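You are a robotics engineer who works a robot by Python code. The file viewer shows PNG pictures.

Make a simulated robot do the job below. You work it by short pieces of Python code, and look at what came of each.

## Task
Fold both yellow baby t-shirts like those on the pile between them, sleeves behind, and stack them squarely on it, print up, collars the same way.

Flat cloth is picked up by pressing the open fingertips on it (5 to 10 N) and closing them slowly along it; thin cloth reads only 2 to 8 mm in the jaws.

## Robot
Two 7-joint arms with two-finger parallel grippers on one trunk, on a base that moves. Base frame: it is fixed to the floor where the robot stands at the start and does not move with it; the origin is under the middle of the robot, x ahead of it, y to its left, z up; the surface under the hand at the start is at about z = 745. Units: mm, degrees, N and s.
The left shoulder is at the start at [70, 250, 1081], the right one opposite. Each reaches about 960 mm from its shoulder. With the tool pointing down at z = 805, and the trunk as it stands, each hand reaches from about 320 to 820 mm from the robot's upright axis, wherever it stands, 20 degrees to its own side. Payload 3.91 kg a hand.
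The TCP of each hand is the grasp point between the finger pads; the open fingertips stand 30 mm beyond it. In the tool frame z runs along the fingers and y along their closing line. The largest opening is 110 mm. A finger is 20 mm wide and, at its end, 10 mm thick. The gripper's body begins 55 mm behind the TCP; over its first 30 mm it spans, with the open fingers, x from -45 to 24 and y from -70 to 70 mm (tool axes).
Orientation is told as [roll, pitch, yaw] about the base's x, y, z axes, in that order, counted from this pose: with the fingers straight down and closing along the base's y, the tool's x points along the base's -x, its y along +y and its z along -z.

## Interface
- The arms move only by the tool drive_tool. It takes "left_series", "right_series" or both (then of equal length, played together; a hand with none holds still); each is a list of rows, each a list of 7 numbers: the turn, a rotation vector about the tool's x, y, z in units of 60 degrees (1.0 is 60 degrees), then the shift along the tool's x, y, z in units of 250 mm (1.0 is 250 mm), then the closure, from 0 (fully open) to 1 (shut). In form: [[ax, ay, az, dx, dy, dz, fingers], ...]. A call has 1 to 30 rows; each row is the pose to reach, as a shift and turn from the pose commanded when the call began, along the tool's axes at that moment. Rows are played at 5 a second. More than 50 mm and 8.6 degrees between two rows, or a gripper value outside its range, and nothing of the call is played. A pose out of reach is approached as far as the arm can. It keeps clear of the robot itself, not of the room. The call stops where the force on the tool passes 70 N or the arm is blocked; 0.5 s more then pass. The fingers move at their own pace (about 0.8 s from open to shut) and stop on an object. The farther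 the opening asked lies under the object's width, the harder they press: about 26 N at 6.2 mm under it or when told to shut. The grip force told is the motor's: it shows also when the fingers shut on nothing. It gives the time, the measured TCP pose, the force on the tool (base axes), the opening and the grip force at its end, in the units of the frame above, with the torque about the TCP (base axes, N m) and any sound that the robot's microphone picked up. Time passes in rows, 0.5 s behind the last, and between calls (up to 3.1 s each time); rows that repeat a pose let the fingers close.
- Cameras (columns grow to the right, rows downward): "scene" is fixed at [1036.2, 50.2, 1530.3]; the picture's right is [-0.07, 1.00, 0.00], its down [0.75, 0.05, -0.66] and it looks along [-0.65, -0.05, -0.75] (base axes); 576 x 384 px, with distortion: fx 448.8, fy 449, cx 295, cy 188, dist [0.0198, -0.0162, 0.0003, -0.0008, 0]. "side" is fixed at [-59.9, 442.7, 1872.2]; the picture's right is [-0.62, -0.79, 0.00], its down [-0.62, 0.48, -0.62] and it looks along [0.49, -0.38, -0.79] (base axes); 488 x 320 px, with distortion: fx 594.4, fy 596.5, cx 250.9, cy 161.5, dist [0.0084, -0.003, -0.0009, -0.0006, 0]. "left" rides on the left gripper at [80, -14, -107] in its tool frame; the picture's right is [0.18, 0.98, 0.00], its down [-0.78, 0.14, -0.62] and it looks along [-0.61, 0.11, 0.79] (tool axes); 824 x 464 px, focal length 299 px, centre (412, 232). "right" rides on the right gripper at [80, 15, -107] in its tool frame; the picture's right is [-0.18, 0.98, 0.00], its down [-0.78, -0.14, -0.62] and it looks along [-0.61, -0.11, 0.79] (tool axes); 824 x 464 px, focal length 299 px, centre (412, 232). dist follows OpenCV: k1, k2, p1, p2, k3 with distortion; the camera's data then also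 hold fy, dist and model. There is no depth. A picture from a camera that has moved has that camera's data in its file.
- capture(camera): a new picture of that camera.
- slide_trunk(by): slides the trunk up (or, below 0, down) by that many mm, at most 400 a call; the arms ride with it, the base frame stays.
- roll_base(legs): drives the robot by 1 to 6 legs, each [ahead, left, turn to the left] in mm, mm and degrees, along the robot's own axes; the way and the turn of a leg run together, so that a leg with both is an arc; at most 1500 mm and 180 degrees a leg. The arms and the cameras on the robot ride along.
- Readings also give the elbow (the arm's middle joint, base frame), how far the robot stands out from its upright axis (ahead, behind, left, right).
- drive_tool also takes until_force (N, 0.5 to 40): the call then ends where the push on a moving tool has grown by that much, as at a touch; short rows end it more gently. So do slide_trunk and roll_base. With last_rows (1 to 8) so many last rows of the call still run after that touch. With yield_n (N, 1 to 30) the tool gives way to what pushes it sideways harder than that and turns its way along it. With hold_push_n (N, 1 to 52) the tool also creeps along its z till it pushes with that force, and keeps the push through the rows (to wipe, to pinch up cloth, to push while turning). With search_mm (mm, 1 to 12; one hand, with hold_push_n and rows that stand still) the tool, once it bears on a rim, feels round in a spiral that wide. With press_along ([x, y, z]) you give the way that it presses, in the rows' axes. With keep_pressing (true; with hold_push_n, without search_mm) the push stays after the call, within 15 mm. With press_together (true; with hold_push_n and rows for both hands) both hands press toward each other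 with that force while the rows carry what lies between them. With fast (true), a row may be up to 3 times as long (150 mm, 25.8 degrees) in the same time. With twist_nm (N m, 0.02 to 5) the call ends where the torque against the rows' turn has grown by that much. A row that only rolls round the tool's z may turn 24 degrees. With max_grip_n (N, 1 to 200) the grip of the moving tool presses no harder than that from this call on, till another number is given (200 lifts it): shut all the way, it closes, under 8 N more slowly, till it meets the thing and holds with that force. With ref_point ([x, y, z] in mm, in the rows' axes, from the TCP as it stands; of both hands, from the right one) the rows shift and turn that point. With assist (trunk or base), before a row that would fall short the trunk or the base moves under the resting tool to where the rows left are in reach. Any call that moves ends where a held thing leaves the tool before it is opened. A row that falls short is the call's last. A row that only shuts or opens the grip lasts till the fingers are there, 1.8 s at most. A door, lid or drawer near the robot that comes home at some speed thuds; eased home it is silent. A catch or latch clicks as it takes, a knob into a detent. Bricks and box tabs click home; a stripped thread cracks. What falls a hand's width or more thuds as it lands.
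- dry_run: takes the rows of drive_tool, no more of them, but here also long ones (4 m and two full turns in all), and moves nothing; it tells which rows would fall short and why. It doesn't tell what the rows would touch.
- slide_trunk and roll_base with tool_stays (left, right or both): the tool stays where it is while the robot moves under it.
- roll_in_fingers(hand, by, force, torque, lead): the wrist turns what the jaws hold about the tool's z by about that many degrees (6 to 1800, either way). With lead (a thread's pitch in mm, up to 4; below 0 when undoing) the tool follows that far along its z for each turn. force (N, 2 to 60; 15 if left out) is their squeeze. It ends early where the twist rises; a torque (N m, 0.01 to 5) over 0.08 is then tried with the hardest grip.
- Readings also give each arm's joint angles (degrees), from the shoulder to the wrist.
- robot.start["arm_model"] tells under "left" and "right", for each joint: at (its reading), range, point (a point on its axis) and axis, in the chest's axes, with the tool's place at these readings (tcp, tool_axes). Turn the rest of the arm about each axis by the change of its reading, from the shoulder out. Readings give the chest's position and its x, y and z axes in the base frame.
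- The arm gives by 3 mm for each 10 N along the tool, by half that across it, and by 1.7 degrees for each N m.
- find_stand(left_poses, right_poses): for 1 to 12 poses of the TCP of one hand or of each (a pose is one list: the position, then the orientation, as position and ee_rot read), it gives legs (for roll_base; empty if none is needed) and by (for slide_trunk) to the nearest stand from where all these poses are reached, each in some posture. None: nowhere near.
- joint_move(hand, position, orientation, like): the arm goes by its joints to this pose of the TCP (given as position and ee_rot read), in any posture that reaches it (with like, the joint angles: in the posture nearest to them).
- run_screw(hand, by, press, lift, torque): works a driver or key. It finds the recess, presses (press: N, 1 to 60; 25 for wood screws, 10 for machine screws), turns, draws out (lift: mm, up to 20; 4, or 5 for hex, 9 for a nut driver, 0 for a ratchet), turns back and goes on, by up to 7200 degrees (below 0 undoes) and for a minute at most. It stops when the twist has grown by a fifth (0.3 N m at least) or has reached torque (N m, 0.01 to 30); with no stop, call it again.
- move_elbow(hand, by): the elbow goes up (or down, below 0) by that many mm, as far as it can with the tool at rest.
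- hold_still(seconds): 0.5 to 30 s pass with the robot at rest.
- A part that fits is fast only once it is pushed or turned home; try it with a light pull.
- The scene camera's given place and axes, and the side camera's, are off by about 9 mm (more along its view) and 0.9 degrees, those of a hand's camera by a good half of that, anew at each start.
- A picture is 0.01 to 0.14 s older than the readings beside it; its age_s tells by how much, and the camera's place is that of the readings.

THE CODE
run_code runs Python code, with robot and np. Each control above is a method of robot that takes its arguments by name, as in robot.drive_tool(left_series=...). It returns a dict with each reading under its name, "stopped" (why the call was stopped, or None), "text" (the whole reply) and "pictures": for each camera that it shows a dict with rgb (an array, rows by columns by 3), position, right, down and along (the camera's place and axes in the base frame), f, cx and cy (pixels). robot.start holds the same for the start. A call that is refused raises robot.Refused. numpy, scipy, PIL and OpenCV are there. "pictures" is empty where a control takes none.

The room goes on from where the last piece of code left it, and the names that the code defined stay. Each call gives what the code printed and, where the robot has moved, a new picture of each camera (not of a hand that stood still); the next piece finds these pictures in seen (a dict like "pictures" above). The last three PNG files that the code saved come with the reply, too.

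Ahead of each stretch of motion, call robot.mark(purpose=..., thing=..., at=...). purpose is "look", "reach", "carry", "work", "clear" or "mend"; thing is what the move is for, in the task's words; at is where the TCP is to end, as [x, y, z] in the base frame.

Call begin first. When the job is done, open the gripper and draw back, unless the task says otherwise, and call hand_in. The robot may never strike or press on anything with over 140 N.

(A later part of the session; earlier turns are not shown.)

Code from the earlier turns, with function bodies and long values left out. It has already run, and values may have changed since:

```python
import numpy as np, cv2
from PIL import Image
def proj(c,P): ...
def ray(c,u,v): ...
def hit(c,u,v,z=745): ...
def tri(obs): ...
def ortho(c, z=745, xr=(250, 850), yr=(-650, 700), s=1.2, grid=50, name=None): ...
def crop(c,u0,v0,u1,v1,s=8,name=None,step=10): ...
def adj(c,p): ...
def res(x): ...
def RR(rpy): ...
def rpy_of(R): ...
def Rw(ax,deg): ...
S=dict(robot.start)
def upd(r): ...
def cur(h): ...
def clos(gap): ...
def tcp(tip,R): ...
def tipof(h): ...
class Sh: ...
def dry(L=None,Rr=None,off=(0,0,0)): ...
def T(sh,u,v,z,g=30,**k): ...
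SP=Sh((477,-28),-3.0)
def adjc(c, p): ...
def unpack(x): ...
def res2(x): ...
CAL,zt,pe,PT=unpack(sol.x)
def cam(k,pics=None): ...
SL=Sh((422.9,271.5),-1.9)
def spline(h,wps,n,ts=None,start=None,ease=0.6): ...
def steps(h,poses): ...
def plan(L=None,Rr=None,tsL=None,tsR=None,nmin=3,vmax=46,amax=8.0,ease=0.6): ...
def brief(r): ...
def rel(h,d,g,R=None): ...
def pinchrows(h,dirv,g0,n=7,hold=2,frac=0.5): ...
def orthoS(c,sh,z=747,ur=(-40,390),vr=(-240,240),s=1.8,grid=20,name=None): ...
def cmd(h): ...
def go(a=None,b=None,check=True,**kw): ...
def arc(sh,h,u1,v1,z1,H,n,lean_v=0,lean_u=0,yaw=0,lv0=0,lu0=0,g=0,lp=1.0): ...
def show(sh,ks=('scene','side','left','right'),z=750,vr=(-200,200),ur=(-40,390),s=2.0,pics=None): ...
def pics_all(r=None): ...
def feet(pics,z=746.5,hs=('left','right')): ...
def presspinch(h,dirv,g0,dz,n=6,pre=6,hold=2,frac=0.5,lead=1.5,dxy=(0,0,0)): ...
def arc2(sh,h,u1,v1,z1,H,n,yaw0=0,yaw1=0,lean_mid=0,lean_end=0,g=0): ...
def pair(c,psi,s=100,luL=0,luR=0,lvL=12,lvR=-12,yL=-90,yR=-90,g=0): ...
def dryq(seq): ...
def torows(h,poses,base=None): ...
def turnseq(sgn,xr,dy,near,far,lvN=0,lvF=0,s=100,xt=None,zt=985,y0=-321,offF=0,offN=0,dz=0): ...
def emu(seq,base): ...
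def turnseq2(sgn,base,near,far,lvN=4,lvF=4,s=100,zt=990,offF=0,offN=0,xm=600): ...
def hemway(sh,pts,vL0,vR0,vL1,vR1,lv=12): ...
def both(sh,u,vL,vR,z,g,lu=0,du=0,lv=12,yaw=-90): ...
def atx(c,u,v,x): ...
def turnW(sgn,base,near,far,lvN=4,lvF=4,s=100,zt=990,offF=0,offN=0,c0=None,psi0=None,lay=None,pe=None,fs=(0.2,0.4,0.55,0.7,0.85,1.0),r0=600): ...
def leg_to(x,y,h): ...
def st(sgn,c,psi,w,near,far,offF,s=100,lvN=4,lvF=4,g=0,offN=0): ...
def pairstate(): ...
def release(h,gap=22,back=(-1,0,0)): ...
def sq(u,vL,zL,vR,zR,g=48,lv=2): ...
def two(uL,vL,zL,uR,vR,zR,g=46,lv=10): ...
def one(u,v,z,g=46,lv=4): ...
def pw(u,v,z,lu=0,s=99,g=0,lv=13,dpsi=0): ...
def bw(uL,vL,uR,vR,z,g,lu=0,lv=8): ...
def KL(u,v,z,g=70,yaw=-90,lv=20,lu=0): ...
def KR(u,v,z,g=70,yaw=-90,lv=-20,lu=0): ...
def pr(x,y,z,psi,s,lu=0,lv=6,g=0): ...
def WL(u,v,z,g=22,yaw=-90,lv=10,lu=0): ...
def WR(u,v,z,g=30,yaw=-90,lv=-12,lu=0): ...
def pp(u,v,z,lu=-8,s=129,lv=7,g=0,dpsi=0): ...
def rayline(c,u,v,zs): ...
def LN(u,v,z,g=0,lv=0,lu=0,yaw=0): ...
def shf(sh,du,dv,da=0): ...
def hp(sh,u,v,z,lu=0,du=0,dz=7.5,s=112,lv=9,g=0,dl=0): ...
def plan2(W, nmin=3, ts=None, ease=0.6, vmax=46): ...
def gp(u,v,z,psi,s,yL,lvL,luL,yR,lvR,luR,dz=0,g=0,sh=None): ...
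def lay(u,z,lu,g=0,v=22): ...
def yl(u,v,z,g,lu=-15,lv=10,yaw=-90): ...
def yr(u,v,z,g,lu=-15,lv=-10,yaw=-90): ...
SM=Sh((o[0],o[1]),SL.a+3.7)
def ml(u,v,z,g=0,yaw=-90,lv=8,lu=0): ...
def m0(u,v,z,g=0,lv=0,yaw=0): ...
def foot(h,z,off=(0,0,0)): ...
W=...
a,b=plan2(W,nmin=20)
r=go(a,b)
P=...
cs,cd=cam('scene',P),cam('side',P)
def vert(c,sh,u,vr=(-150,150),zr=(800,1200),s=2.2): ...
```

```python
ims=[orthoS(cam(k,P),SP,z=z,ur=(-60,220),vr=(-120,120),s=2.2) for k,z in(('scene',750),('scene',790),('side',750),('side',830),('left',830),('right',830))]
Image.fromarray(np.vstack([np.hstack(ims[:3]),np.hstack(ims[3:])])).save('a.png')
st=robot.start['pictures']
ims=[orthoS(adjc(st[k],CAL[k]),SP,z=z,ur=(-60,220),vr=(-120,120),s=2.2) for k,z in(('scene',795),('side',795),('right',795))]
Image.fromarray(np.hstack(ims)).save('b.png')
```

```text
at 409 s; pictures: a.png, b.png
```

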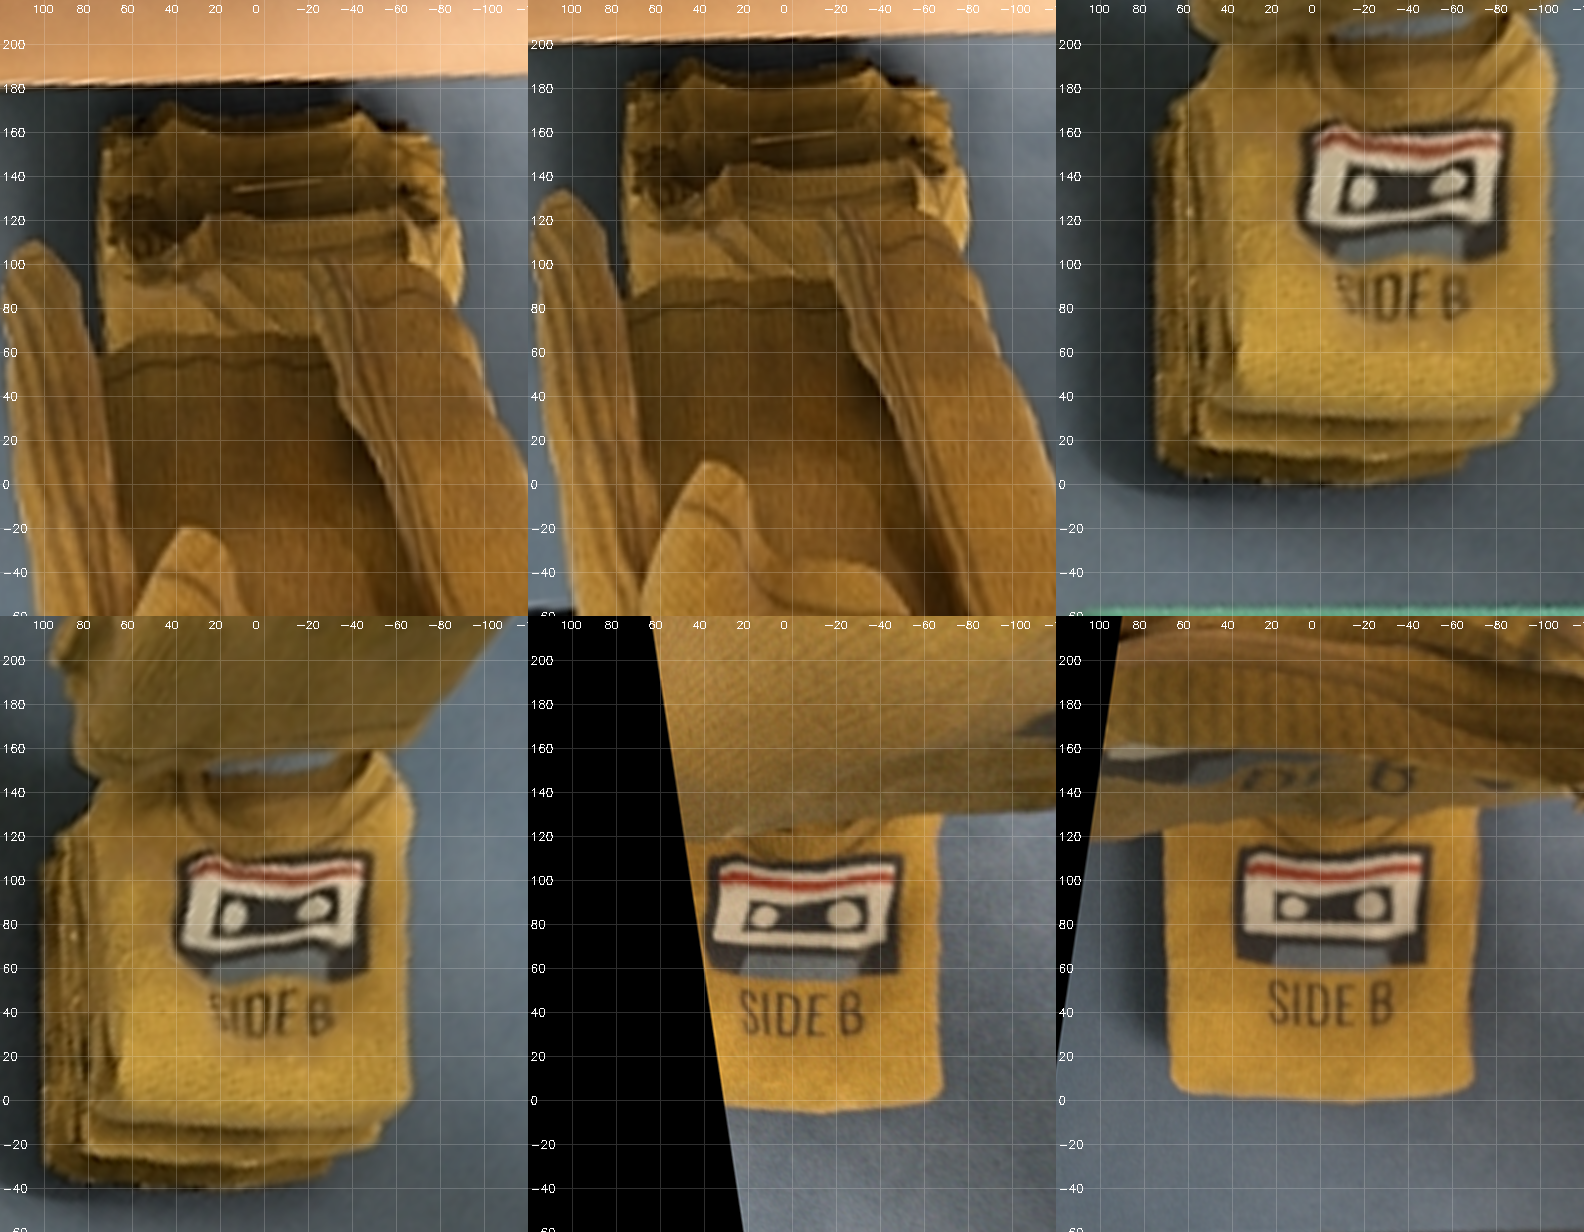

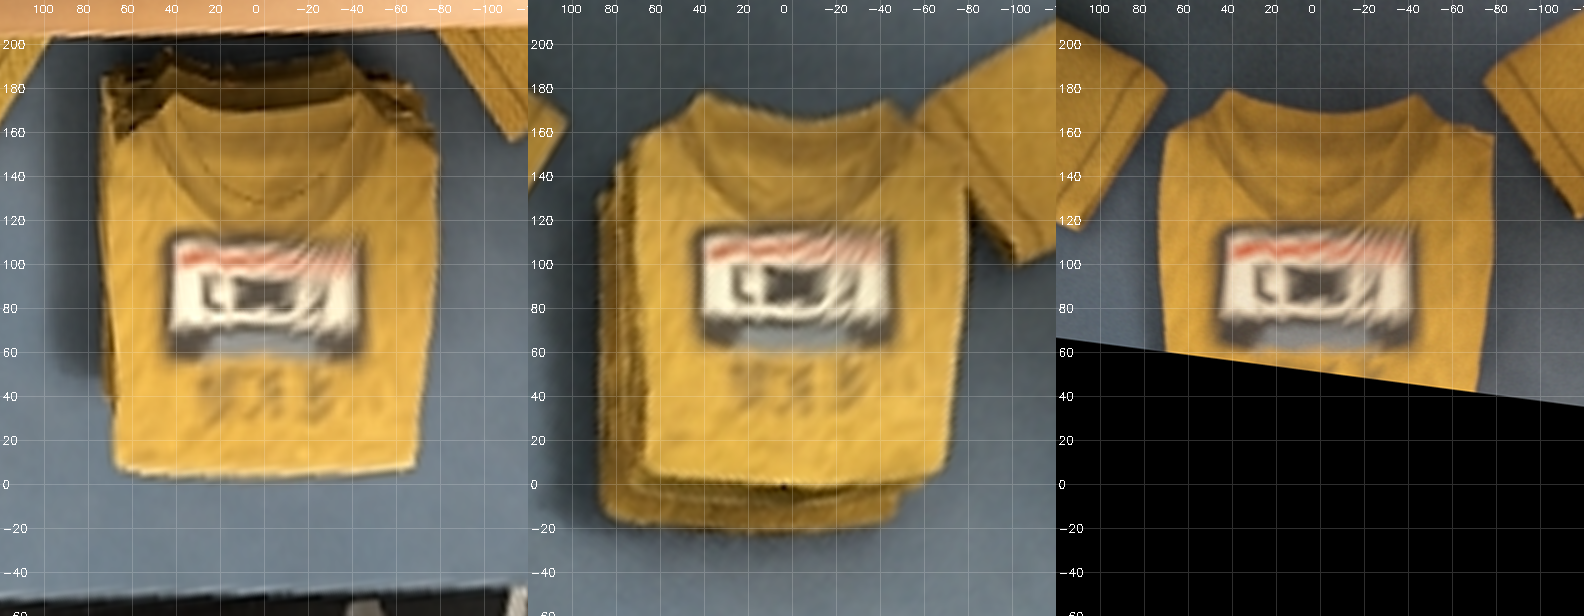

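```python
S['left_finger_gap']=S['right_finger_gap']=0
def pq(u,v,z,lu=-12,s=104,lvL=10,lvR=-10,yL=-90,yR=-90,dz=0,g=0,du=0,luL=None):
    return T(SP,u+du/2,v+s/2,z+dz/2,g=g,yaw=yL,lean_v=lvL,lean_u=lu if luL is None else luL),T(SP,u-du/2,v-s/2,z-dz/2,g=g,yaw=yR,lean_v=lvR,lean_u=lu)
W=[pq(142,-6,1172,s=102,lvL=24,yL=-115,dz=2,luL=-10)]
a,b=plan2(W,nmin=6)
robot.mark(purpose="mend",thing="left yellow baby t-shirt, swing the open side flap shut",at=[float(x) for x in W[-1][0][0]])
r=go(a,b)
if r:
    P=pics_all(r)
    Image.fromarray(np.hstack([crop(P['scene'],200,80,360,320,s=4,step=10),crop(P['side'],170,10,350,250,s=4,step=10)])).save('a.png')
    print(pairstate())
```

```text
rows 6 spacing 102 105
t 411.4 stopped None
left tip [ 620.5    9.9 1173. ] rot [20.1, -16.7, -123.2] F [0.1, -0.3, -0.6] M [-0.01, 0.02, 0.03] gap 4.0 gf 6.9 j [109.1, -1.0, -70.7, 67.0, 100.3, -88.2, -46.9]
right tip [ 615.6  -91.4 1171. ] rot [12.2, 9.9, -90.9] F [0.1, 0.1, -0.2] M [0.02, 0.02, 0.03] gap 3.8 gf 25.9 j [113.6, 50.6, -76.3, 92.5, -74.7, 104.9, -40.3]
left joints allow a turn about the tool's z of: [120.0, -240.0]
right joints allow a turn about the tool's z of: [220.0, -130.0]
(array([ 618.05603697,  -40.73915963, 1172.01479331]), np.float64(-2.7572862114063734), np.float64(101.37640975961784))
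at 412 s; pictures: scene, right, left, side, a.png
```

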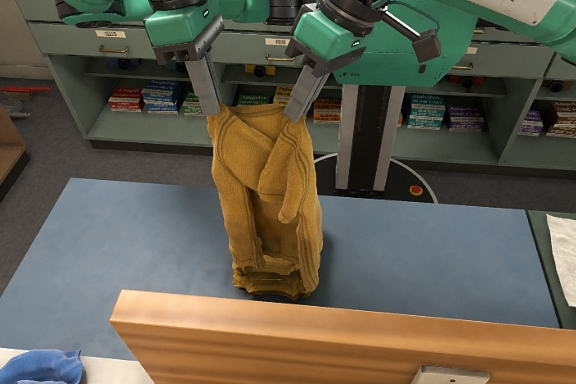

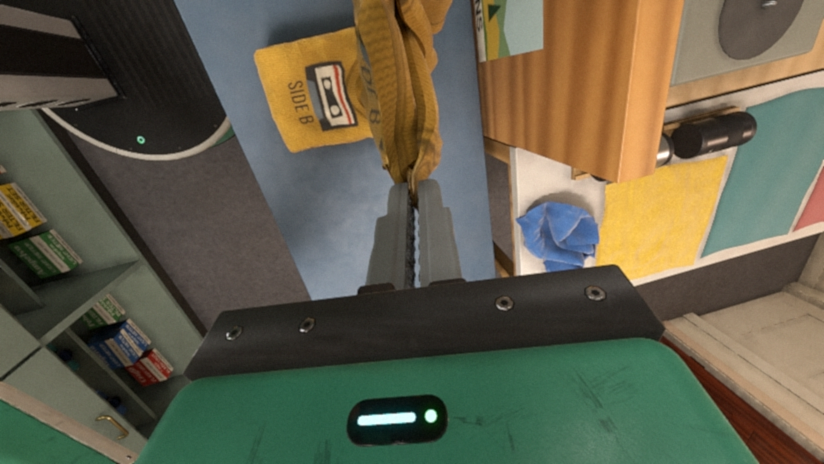

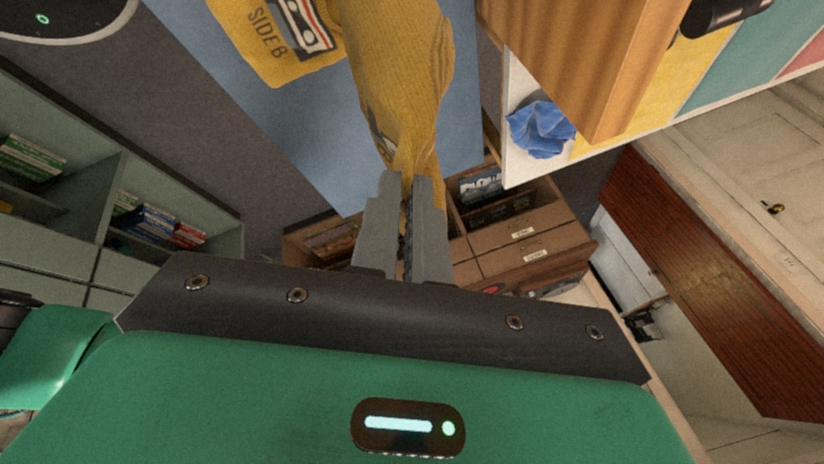

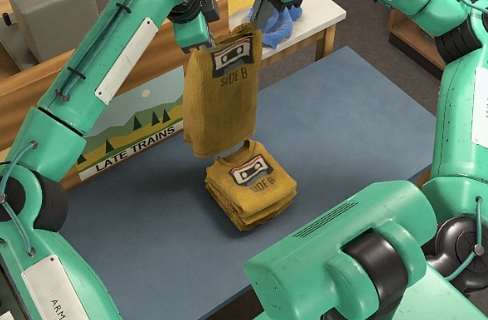

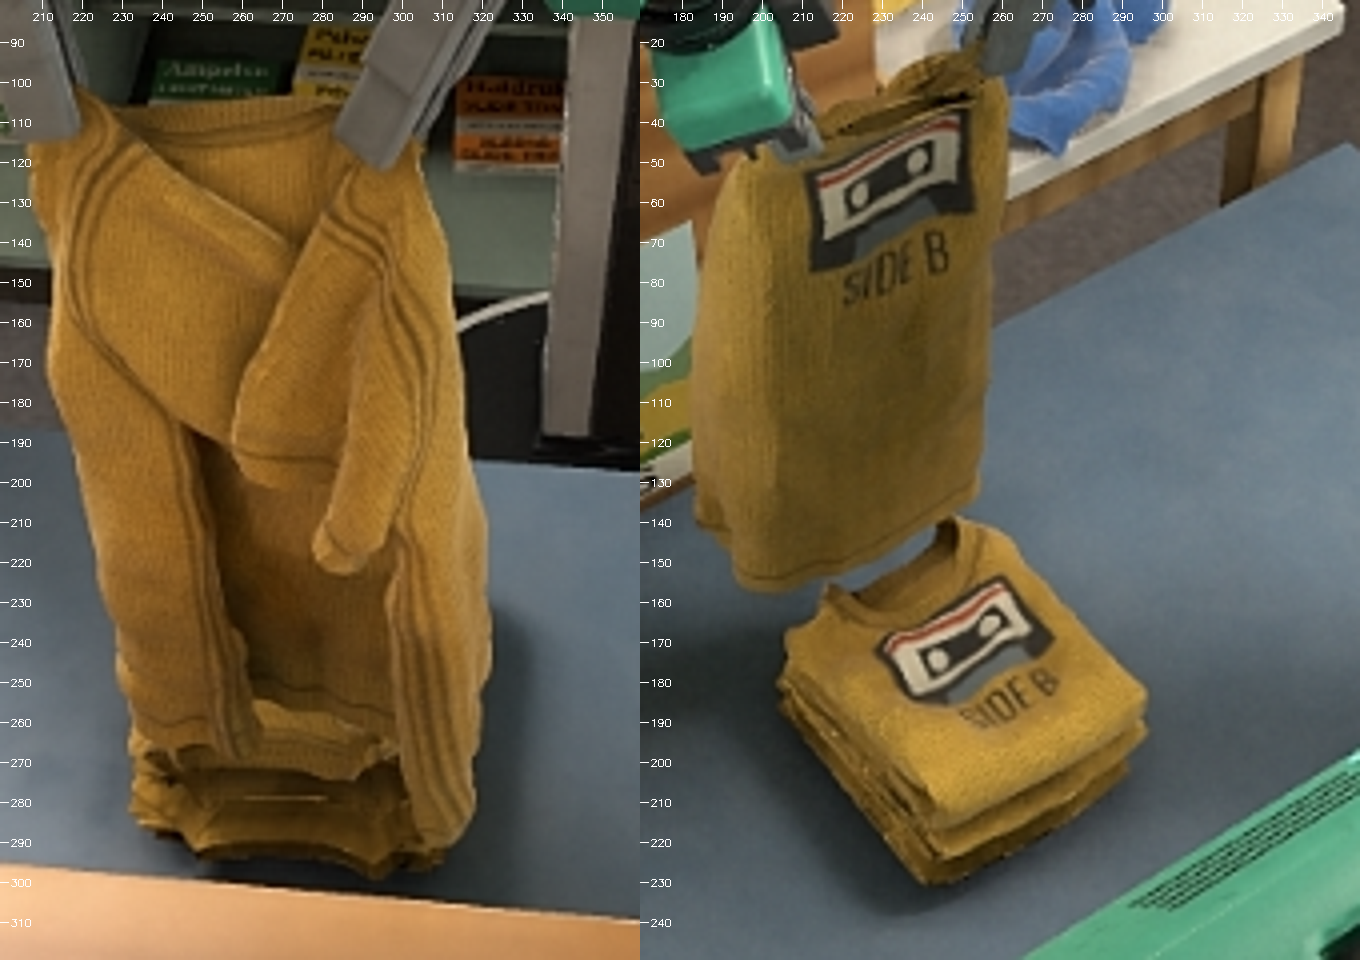

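```python
cs,cd=cam('scene',P),cam('side',P)
for nm,s_,d_ in(('flap tip',(312,291),(185,141)),('hem -v',(231,250),(253,134)),('hem +v',(316,268),(198,156)),('hem mid',(275,256),(228,149)),('hem mid2',(290,263),(216,155))):
    p,e=tri([(cs,*s_),(cd,*d_)]); print(nm,np.round(SP.inv(p)),np.round(e,1))
for nm,s_ in(('-v flap tip',(259,269)),('-v fold',(230,255)),('+v flap tip',(309,291)),('+v fold',(320,262))):
    print(nm,np.round(SP.inv(hit(cs,*s_,z=853))))
Image.fromarray(np.hstack([vert(cs,SP,165),orthoS(cs,SP,z=853,ur=(-100,300),vr=(-150,150),s=2.2),orthoS(cd,SP,z=853,ur=(-100,300),vr=(-150,150),s=2.2)])).save('a.png')
```

```text
flap tip [212.  82. 864.] [1. 1.]
hem -v [149. -63. 857.] [7.4 7.4]
hem +v [164.  81. 858.] [1.9 1.9]
hem mid [147.  11. 853.] [2.1 2.1]
hem mid2 [153.  38. 845.] [2.3 2.3]
-v flap tip [175. -15. 853.]
-v fold [154. -71. 853.]
+v flap tip [207.  75. 853.]
+v fold [149.  89. 853.]
at 412 s; pictures: a.png
```

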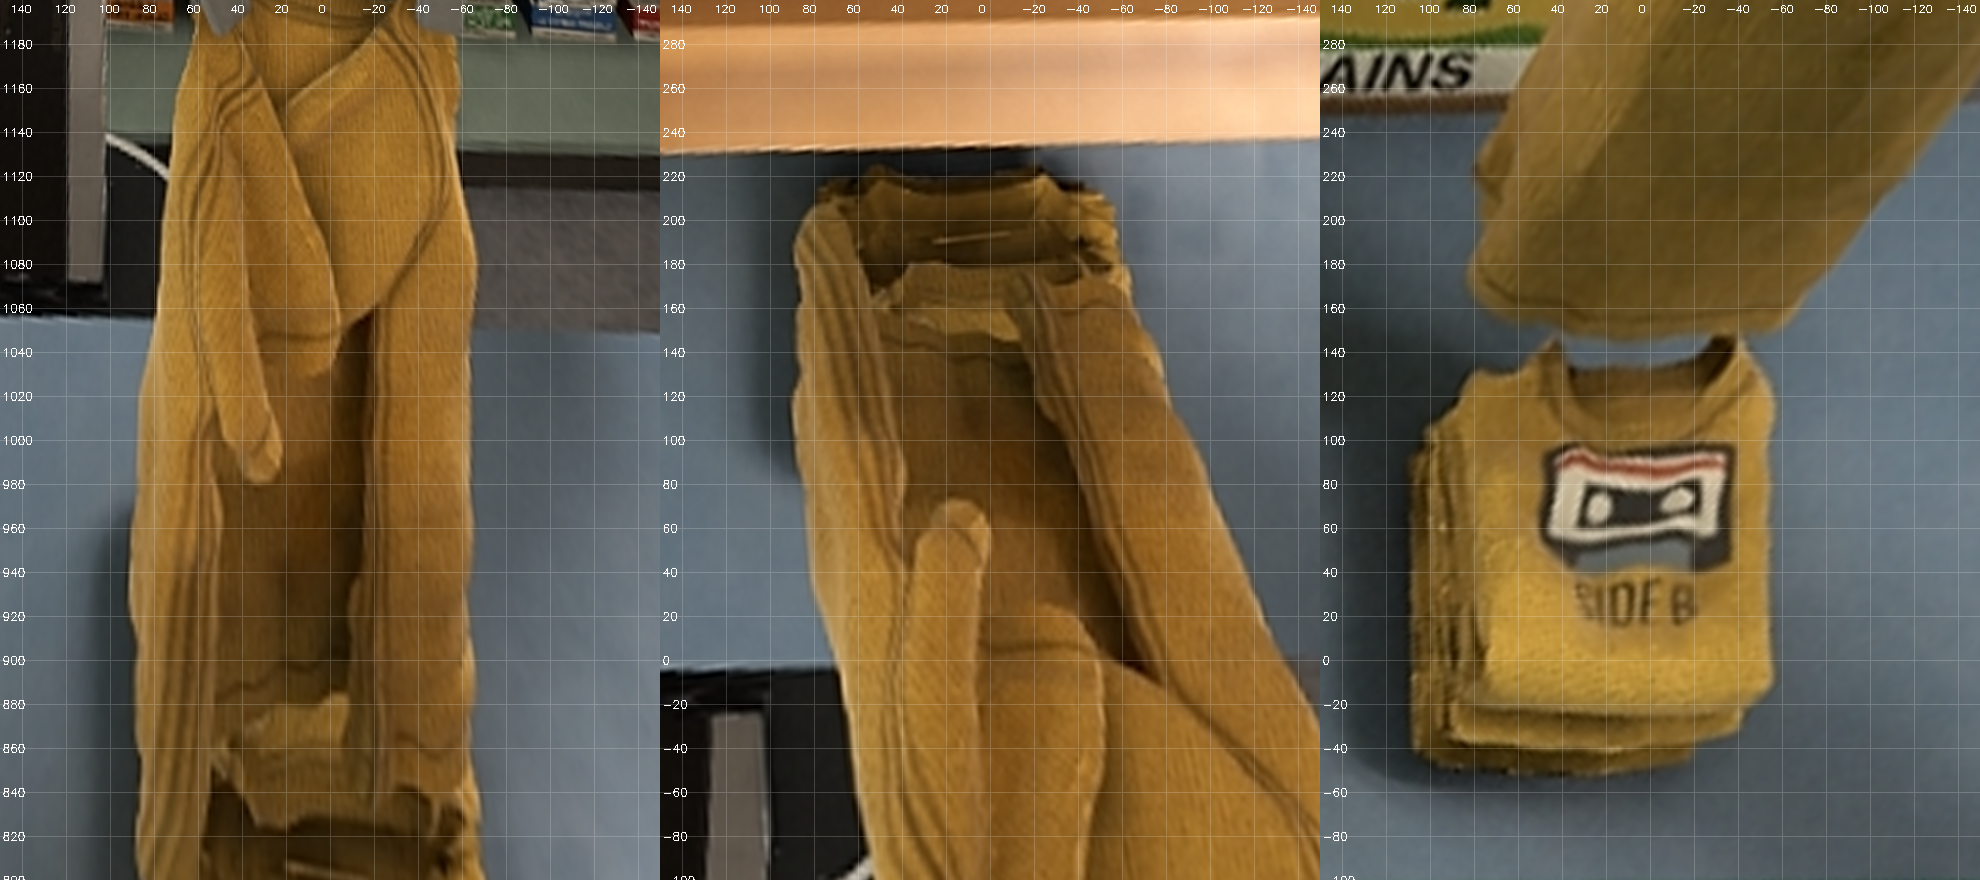

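```python
S['left_finger_gap']=S['right_finger_gap']=0
kw=dict(s=100,lvL=33,yL=-120,luL=-8)
W=[pq(133,-10,1166,du=-6,**kw),pq(122,-11,1148,du=-6,**kw),pq(84,-12,1112,du=-5,**kw),pq(42,-11,1066,du=-3,**kw)]
a,b=plan2(W,nmin=17,ts=[0.32,0.47,0.72,1],ease=0.4)
robot.mark(purpose="work",thing="left yellow baby t-shirt, lay its lower half on the pile",at=[float(x) for x in W[-1][0][0]])
r=go(a,b)
if r:
    P=pics_all(r)
    Image.fromarray(np.hstack([crop(P['scene'],200,100,360,320,s=4,step=10),crop(P['side'],170,40,350,260,s=4,step=10)])).save('a.png')
    Image.fromarray(np.hstack([orthoS(cam(k,P),SP,z=845,ur=(-60,240),vr=(-130,130),s=2.2) for k in('scene','side','right')])).save('b.png')
    print(pairstate())
```

```text
rows 17 spacing 100 101
t 415.4 stopped None
left tip [ 519.6    9.  1065.7] rot [24.9, -23.0, -130.6] F [0.2, -0.2, -0.4] M [0.0, 0.02, 0.0] gap 4.0 gf 7.0 j [97.3, 8.2, -72.4, 97.9, 93.4, -74.4, -33.4]
right tip [ 517.   -90.7 1066.4] rot [12.1, 10.0, -90.9] F [0.2, 0.0, -0.3] M [0.02, 0.05, 0.03] gap 3.8 gf 26.1 j [107.3, 65.1, -77.0, 119.1, -74.3, 96.2, -30.4]
left joints allow a turn about the tool's z of: [130.0, -240.0]
right joints allow a turn about the tool's z of: [200.0, -140.0]
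(array([ 518.26948439,  -40.84924093, 1066.03199605]), np.float64(-1.4955872460486561), np.float64(99.7497885342289))
at 416 s; pictures: scene, right, left, side, a.png, b.png
```

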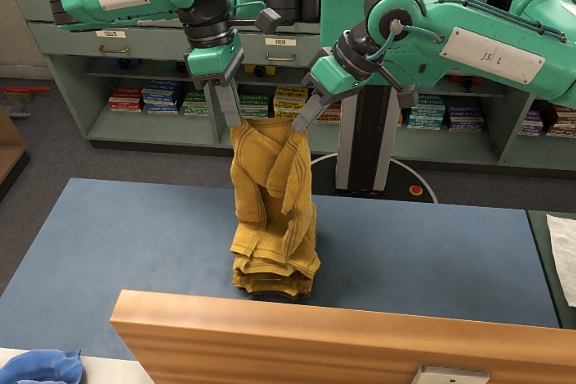

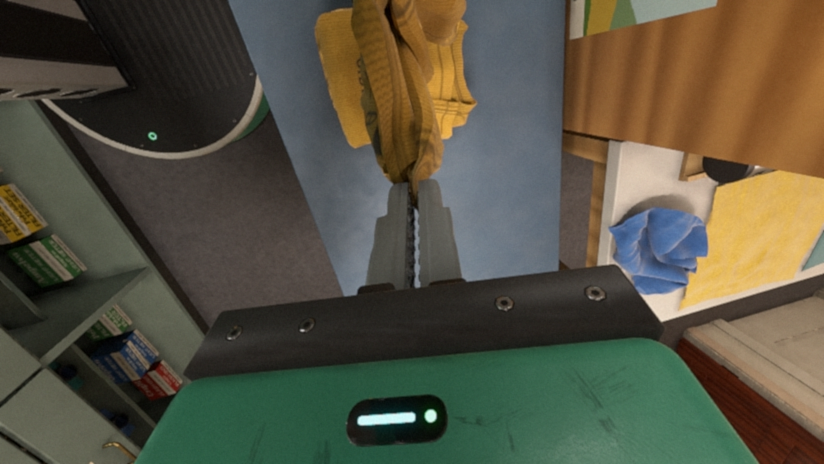

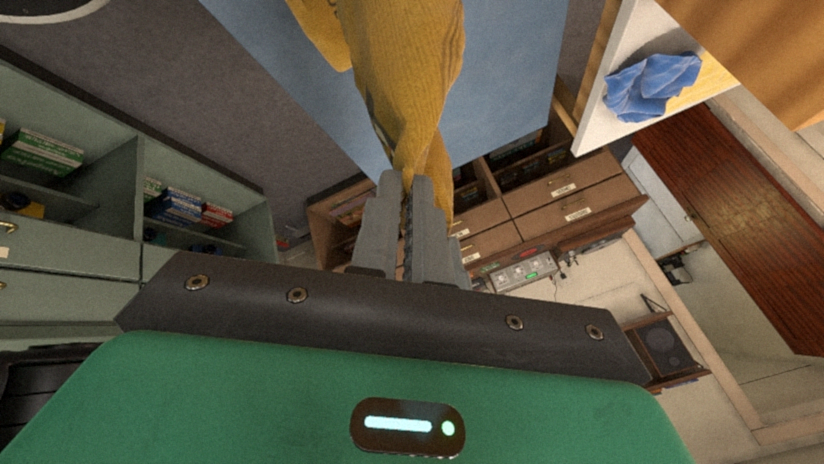

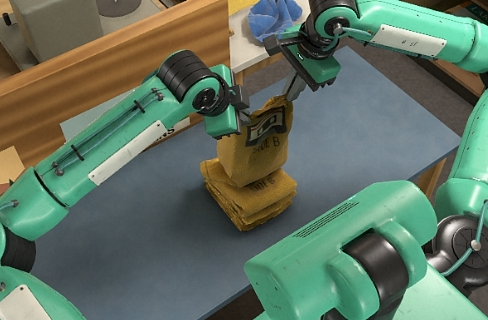

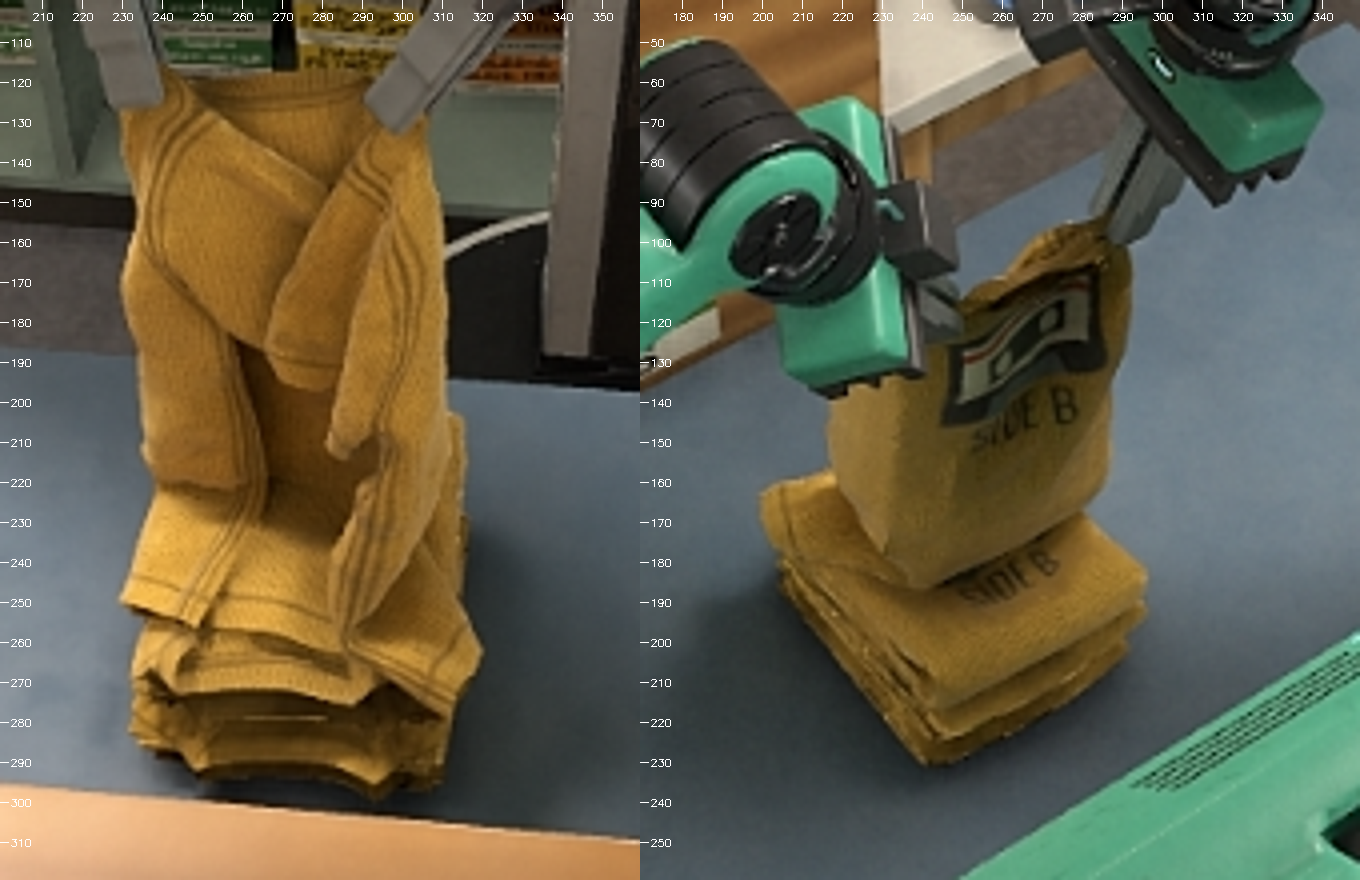

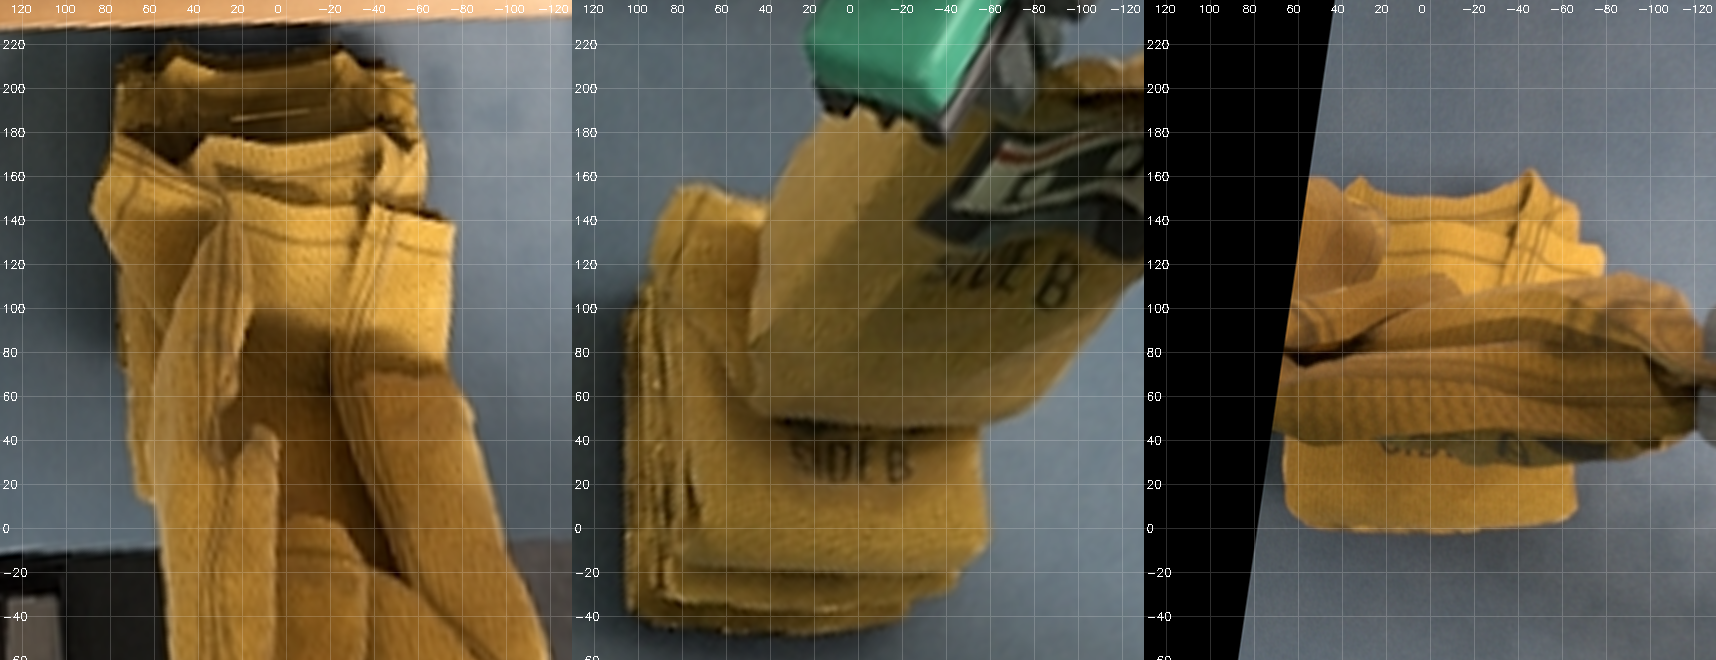

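```python
st=robot.start['pictures']
ims=[orthoS(adjc(st[k],CAL[k]),SL,z=746,ur=(-40,400),vr=(-130,130),s=2.0) for k in('side','scene','left')]
Image.fromarray(np.hstack(ims)).save('b.png')
cs,cd,cr,cl=[cam(k,P) for k in('scene','side','right','left')]
Image.fromarray(np.hstack([crop(P['scene'],220,200,330,305,s=8,step=10),crop(P['right'],390,0,495,150,s=6,step=10)[:840]])).save('a.png')
crop(P['side'],190,90,310,240,s=7,step=10,name='c.png');
```

```text
at 416 s; pictures: b.png, a.png, c.png
```

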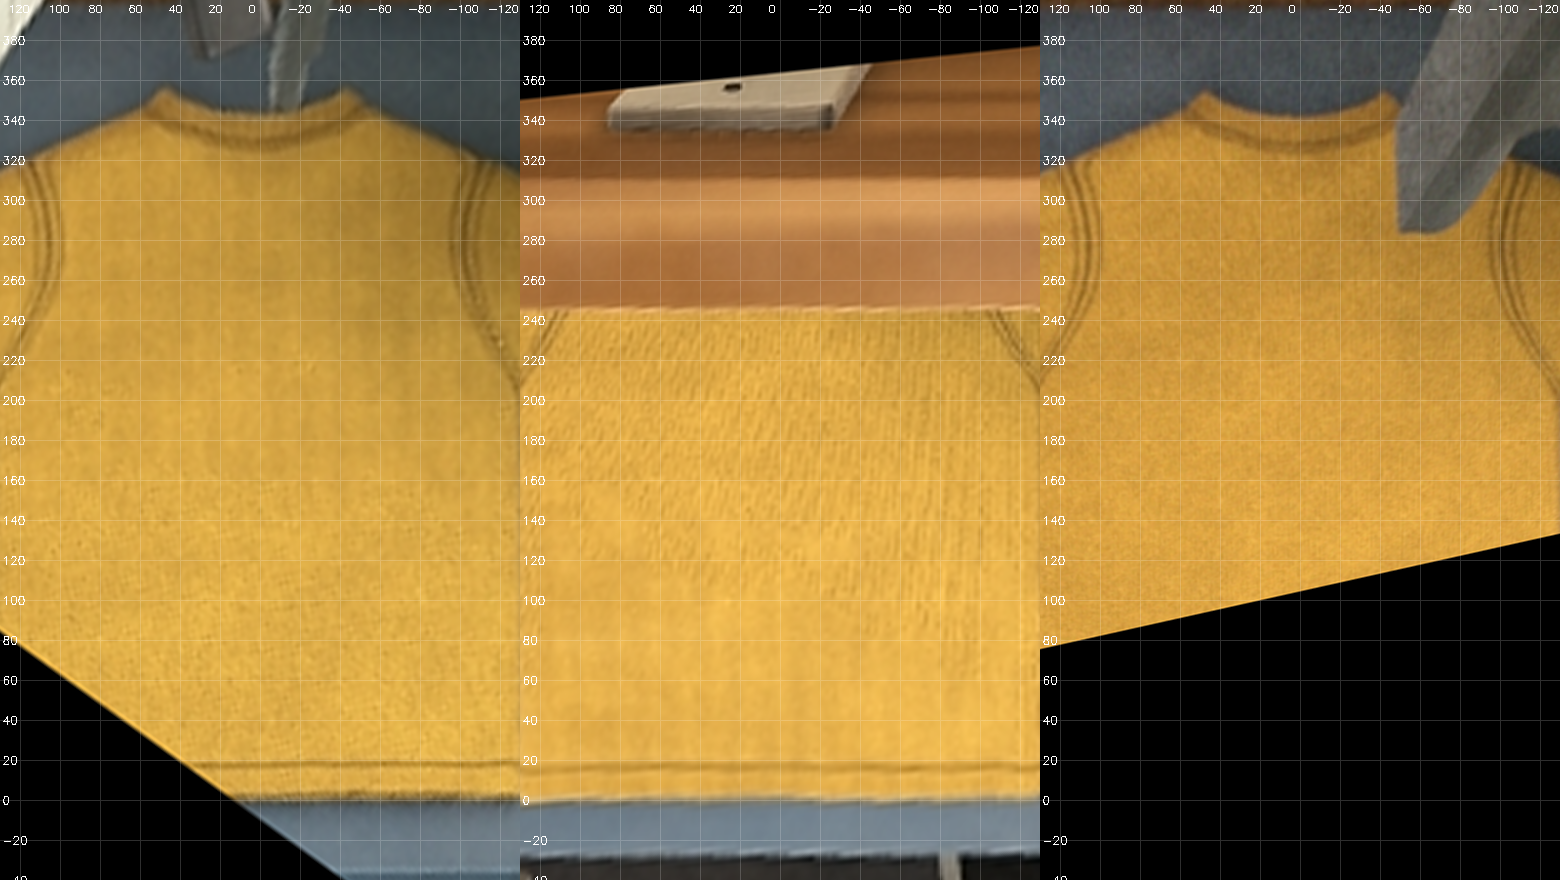

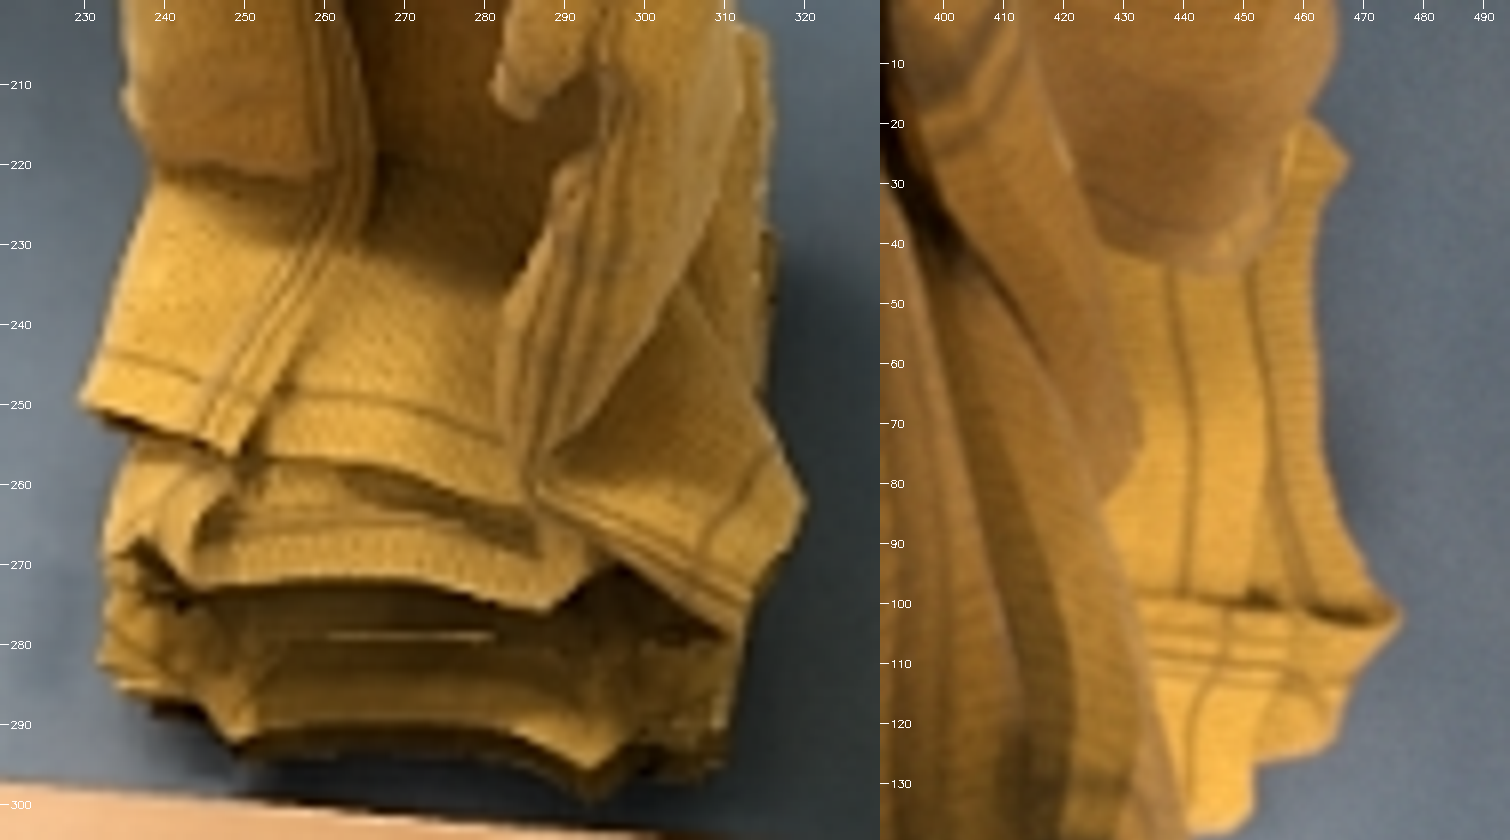

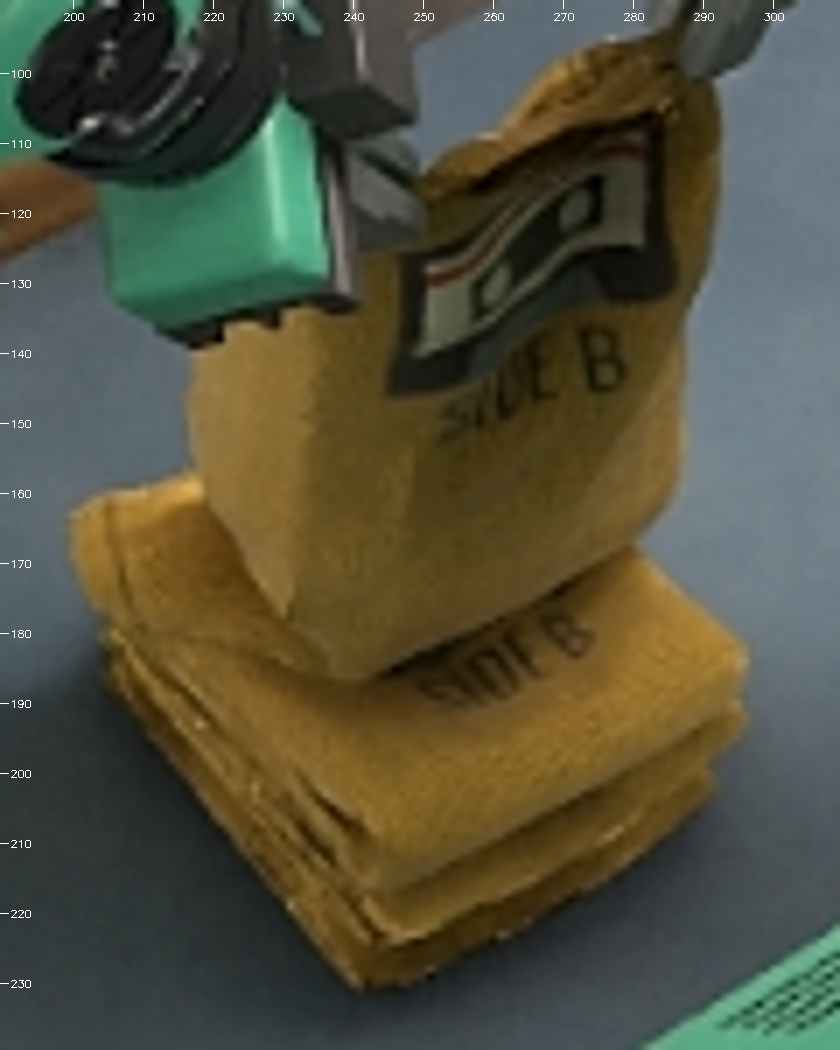

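```python
S['left_finger_gap']=S['right_finger_gap']=0
W=[pq(12,-8,1040,du=-2,s=100,lvL=30,yL=-116,luL=-7,lu=-9),pq(-4,-6,1010,du=0,s=101,lvL=27,yL=-112,luL=-4,lu=-5)]
a,b=plan2(W,nmin=7)
robot.mark(purpose="work",thing="left yellow baby t-shirt, lay its lower half on the pile",at=[float(x) for x in W[-1][0][0]])
r=go(a,b)
if r:
    P=pics_all(r)
    Image.fromarray(np.hstack([crop(P['scene'],210,120,350,310,s=5,step=10),crop(P['side'],180,70,340,260,s=5,step=10)])).save('a.png')
    Image.fromarray(np.hstack([orthoS(cam(k,P),SP,z=842,ur=(-60,240),vr=(-130,130),s=2.2) for k in('scene','side','right')])).save('b.png')
    print(pairstate())
```

```text
rows 7 spacing 100 101
t 417.8 stopped None
left tip [ 475.    16.8 1010.9] rot [14.9, -23.7, -119.2] F [0.3, -0.2, -0.3] M [-0.01, 0.04, 0.0] gap 4.0 gf 6.9 j [95.9, 8.0, -76.8, 104.0, 93.3, -74.8, -18.5]
right tip [ 469.9  -84.6 1009.4] rot [5.0, 9.6, -92.5] F [0.1, 0.1, 0.0] M [0.01, 0.01, 0.02] gap 3.8 gf 25.9 j [104.0, 68.5, -80.0, 126.4, -72.1, 94.4, -26.2]
left joints allow a turn about the tool's z of: [150.0, -190.0]
right joints allow a turn about the tool's z of: [200.0, -140.0]
(array([ 472.48913548,  -33.93512808, 1010.14322323]), np.float64(-2.89010148592978), np.float64(101.53836423568931))
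at 418 s; pictures: scene, right, left, side, a.png, b.png
```

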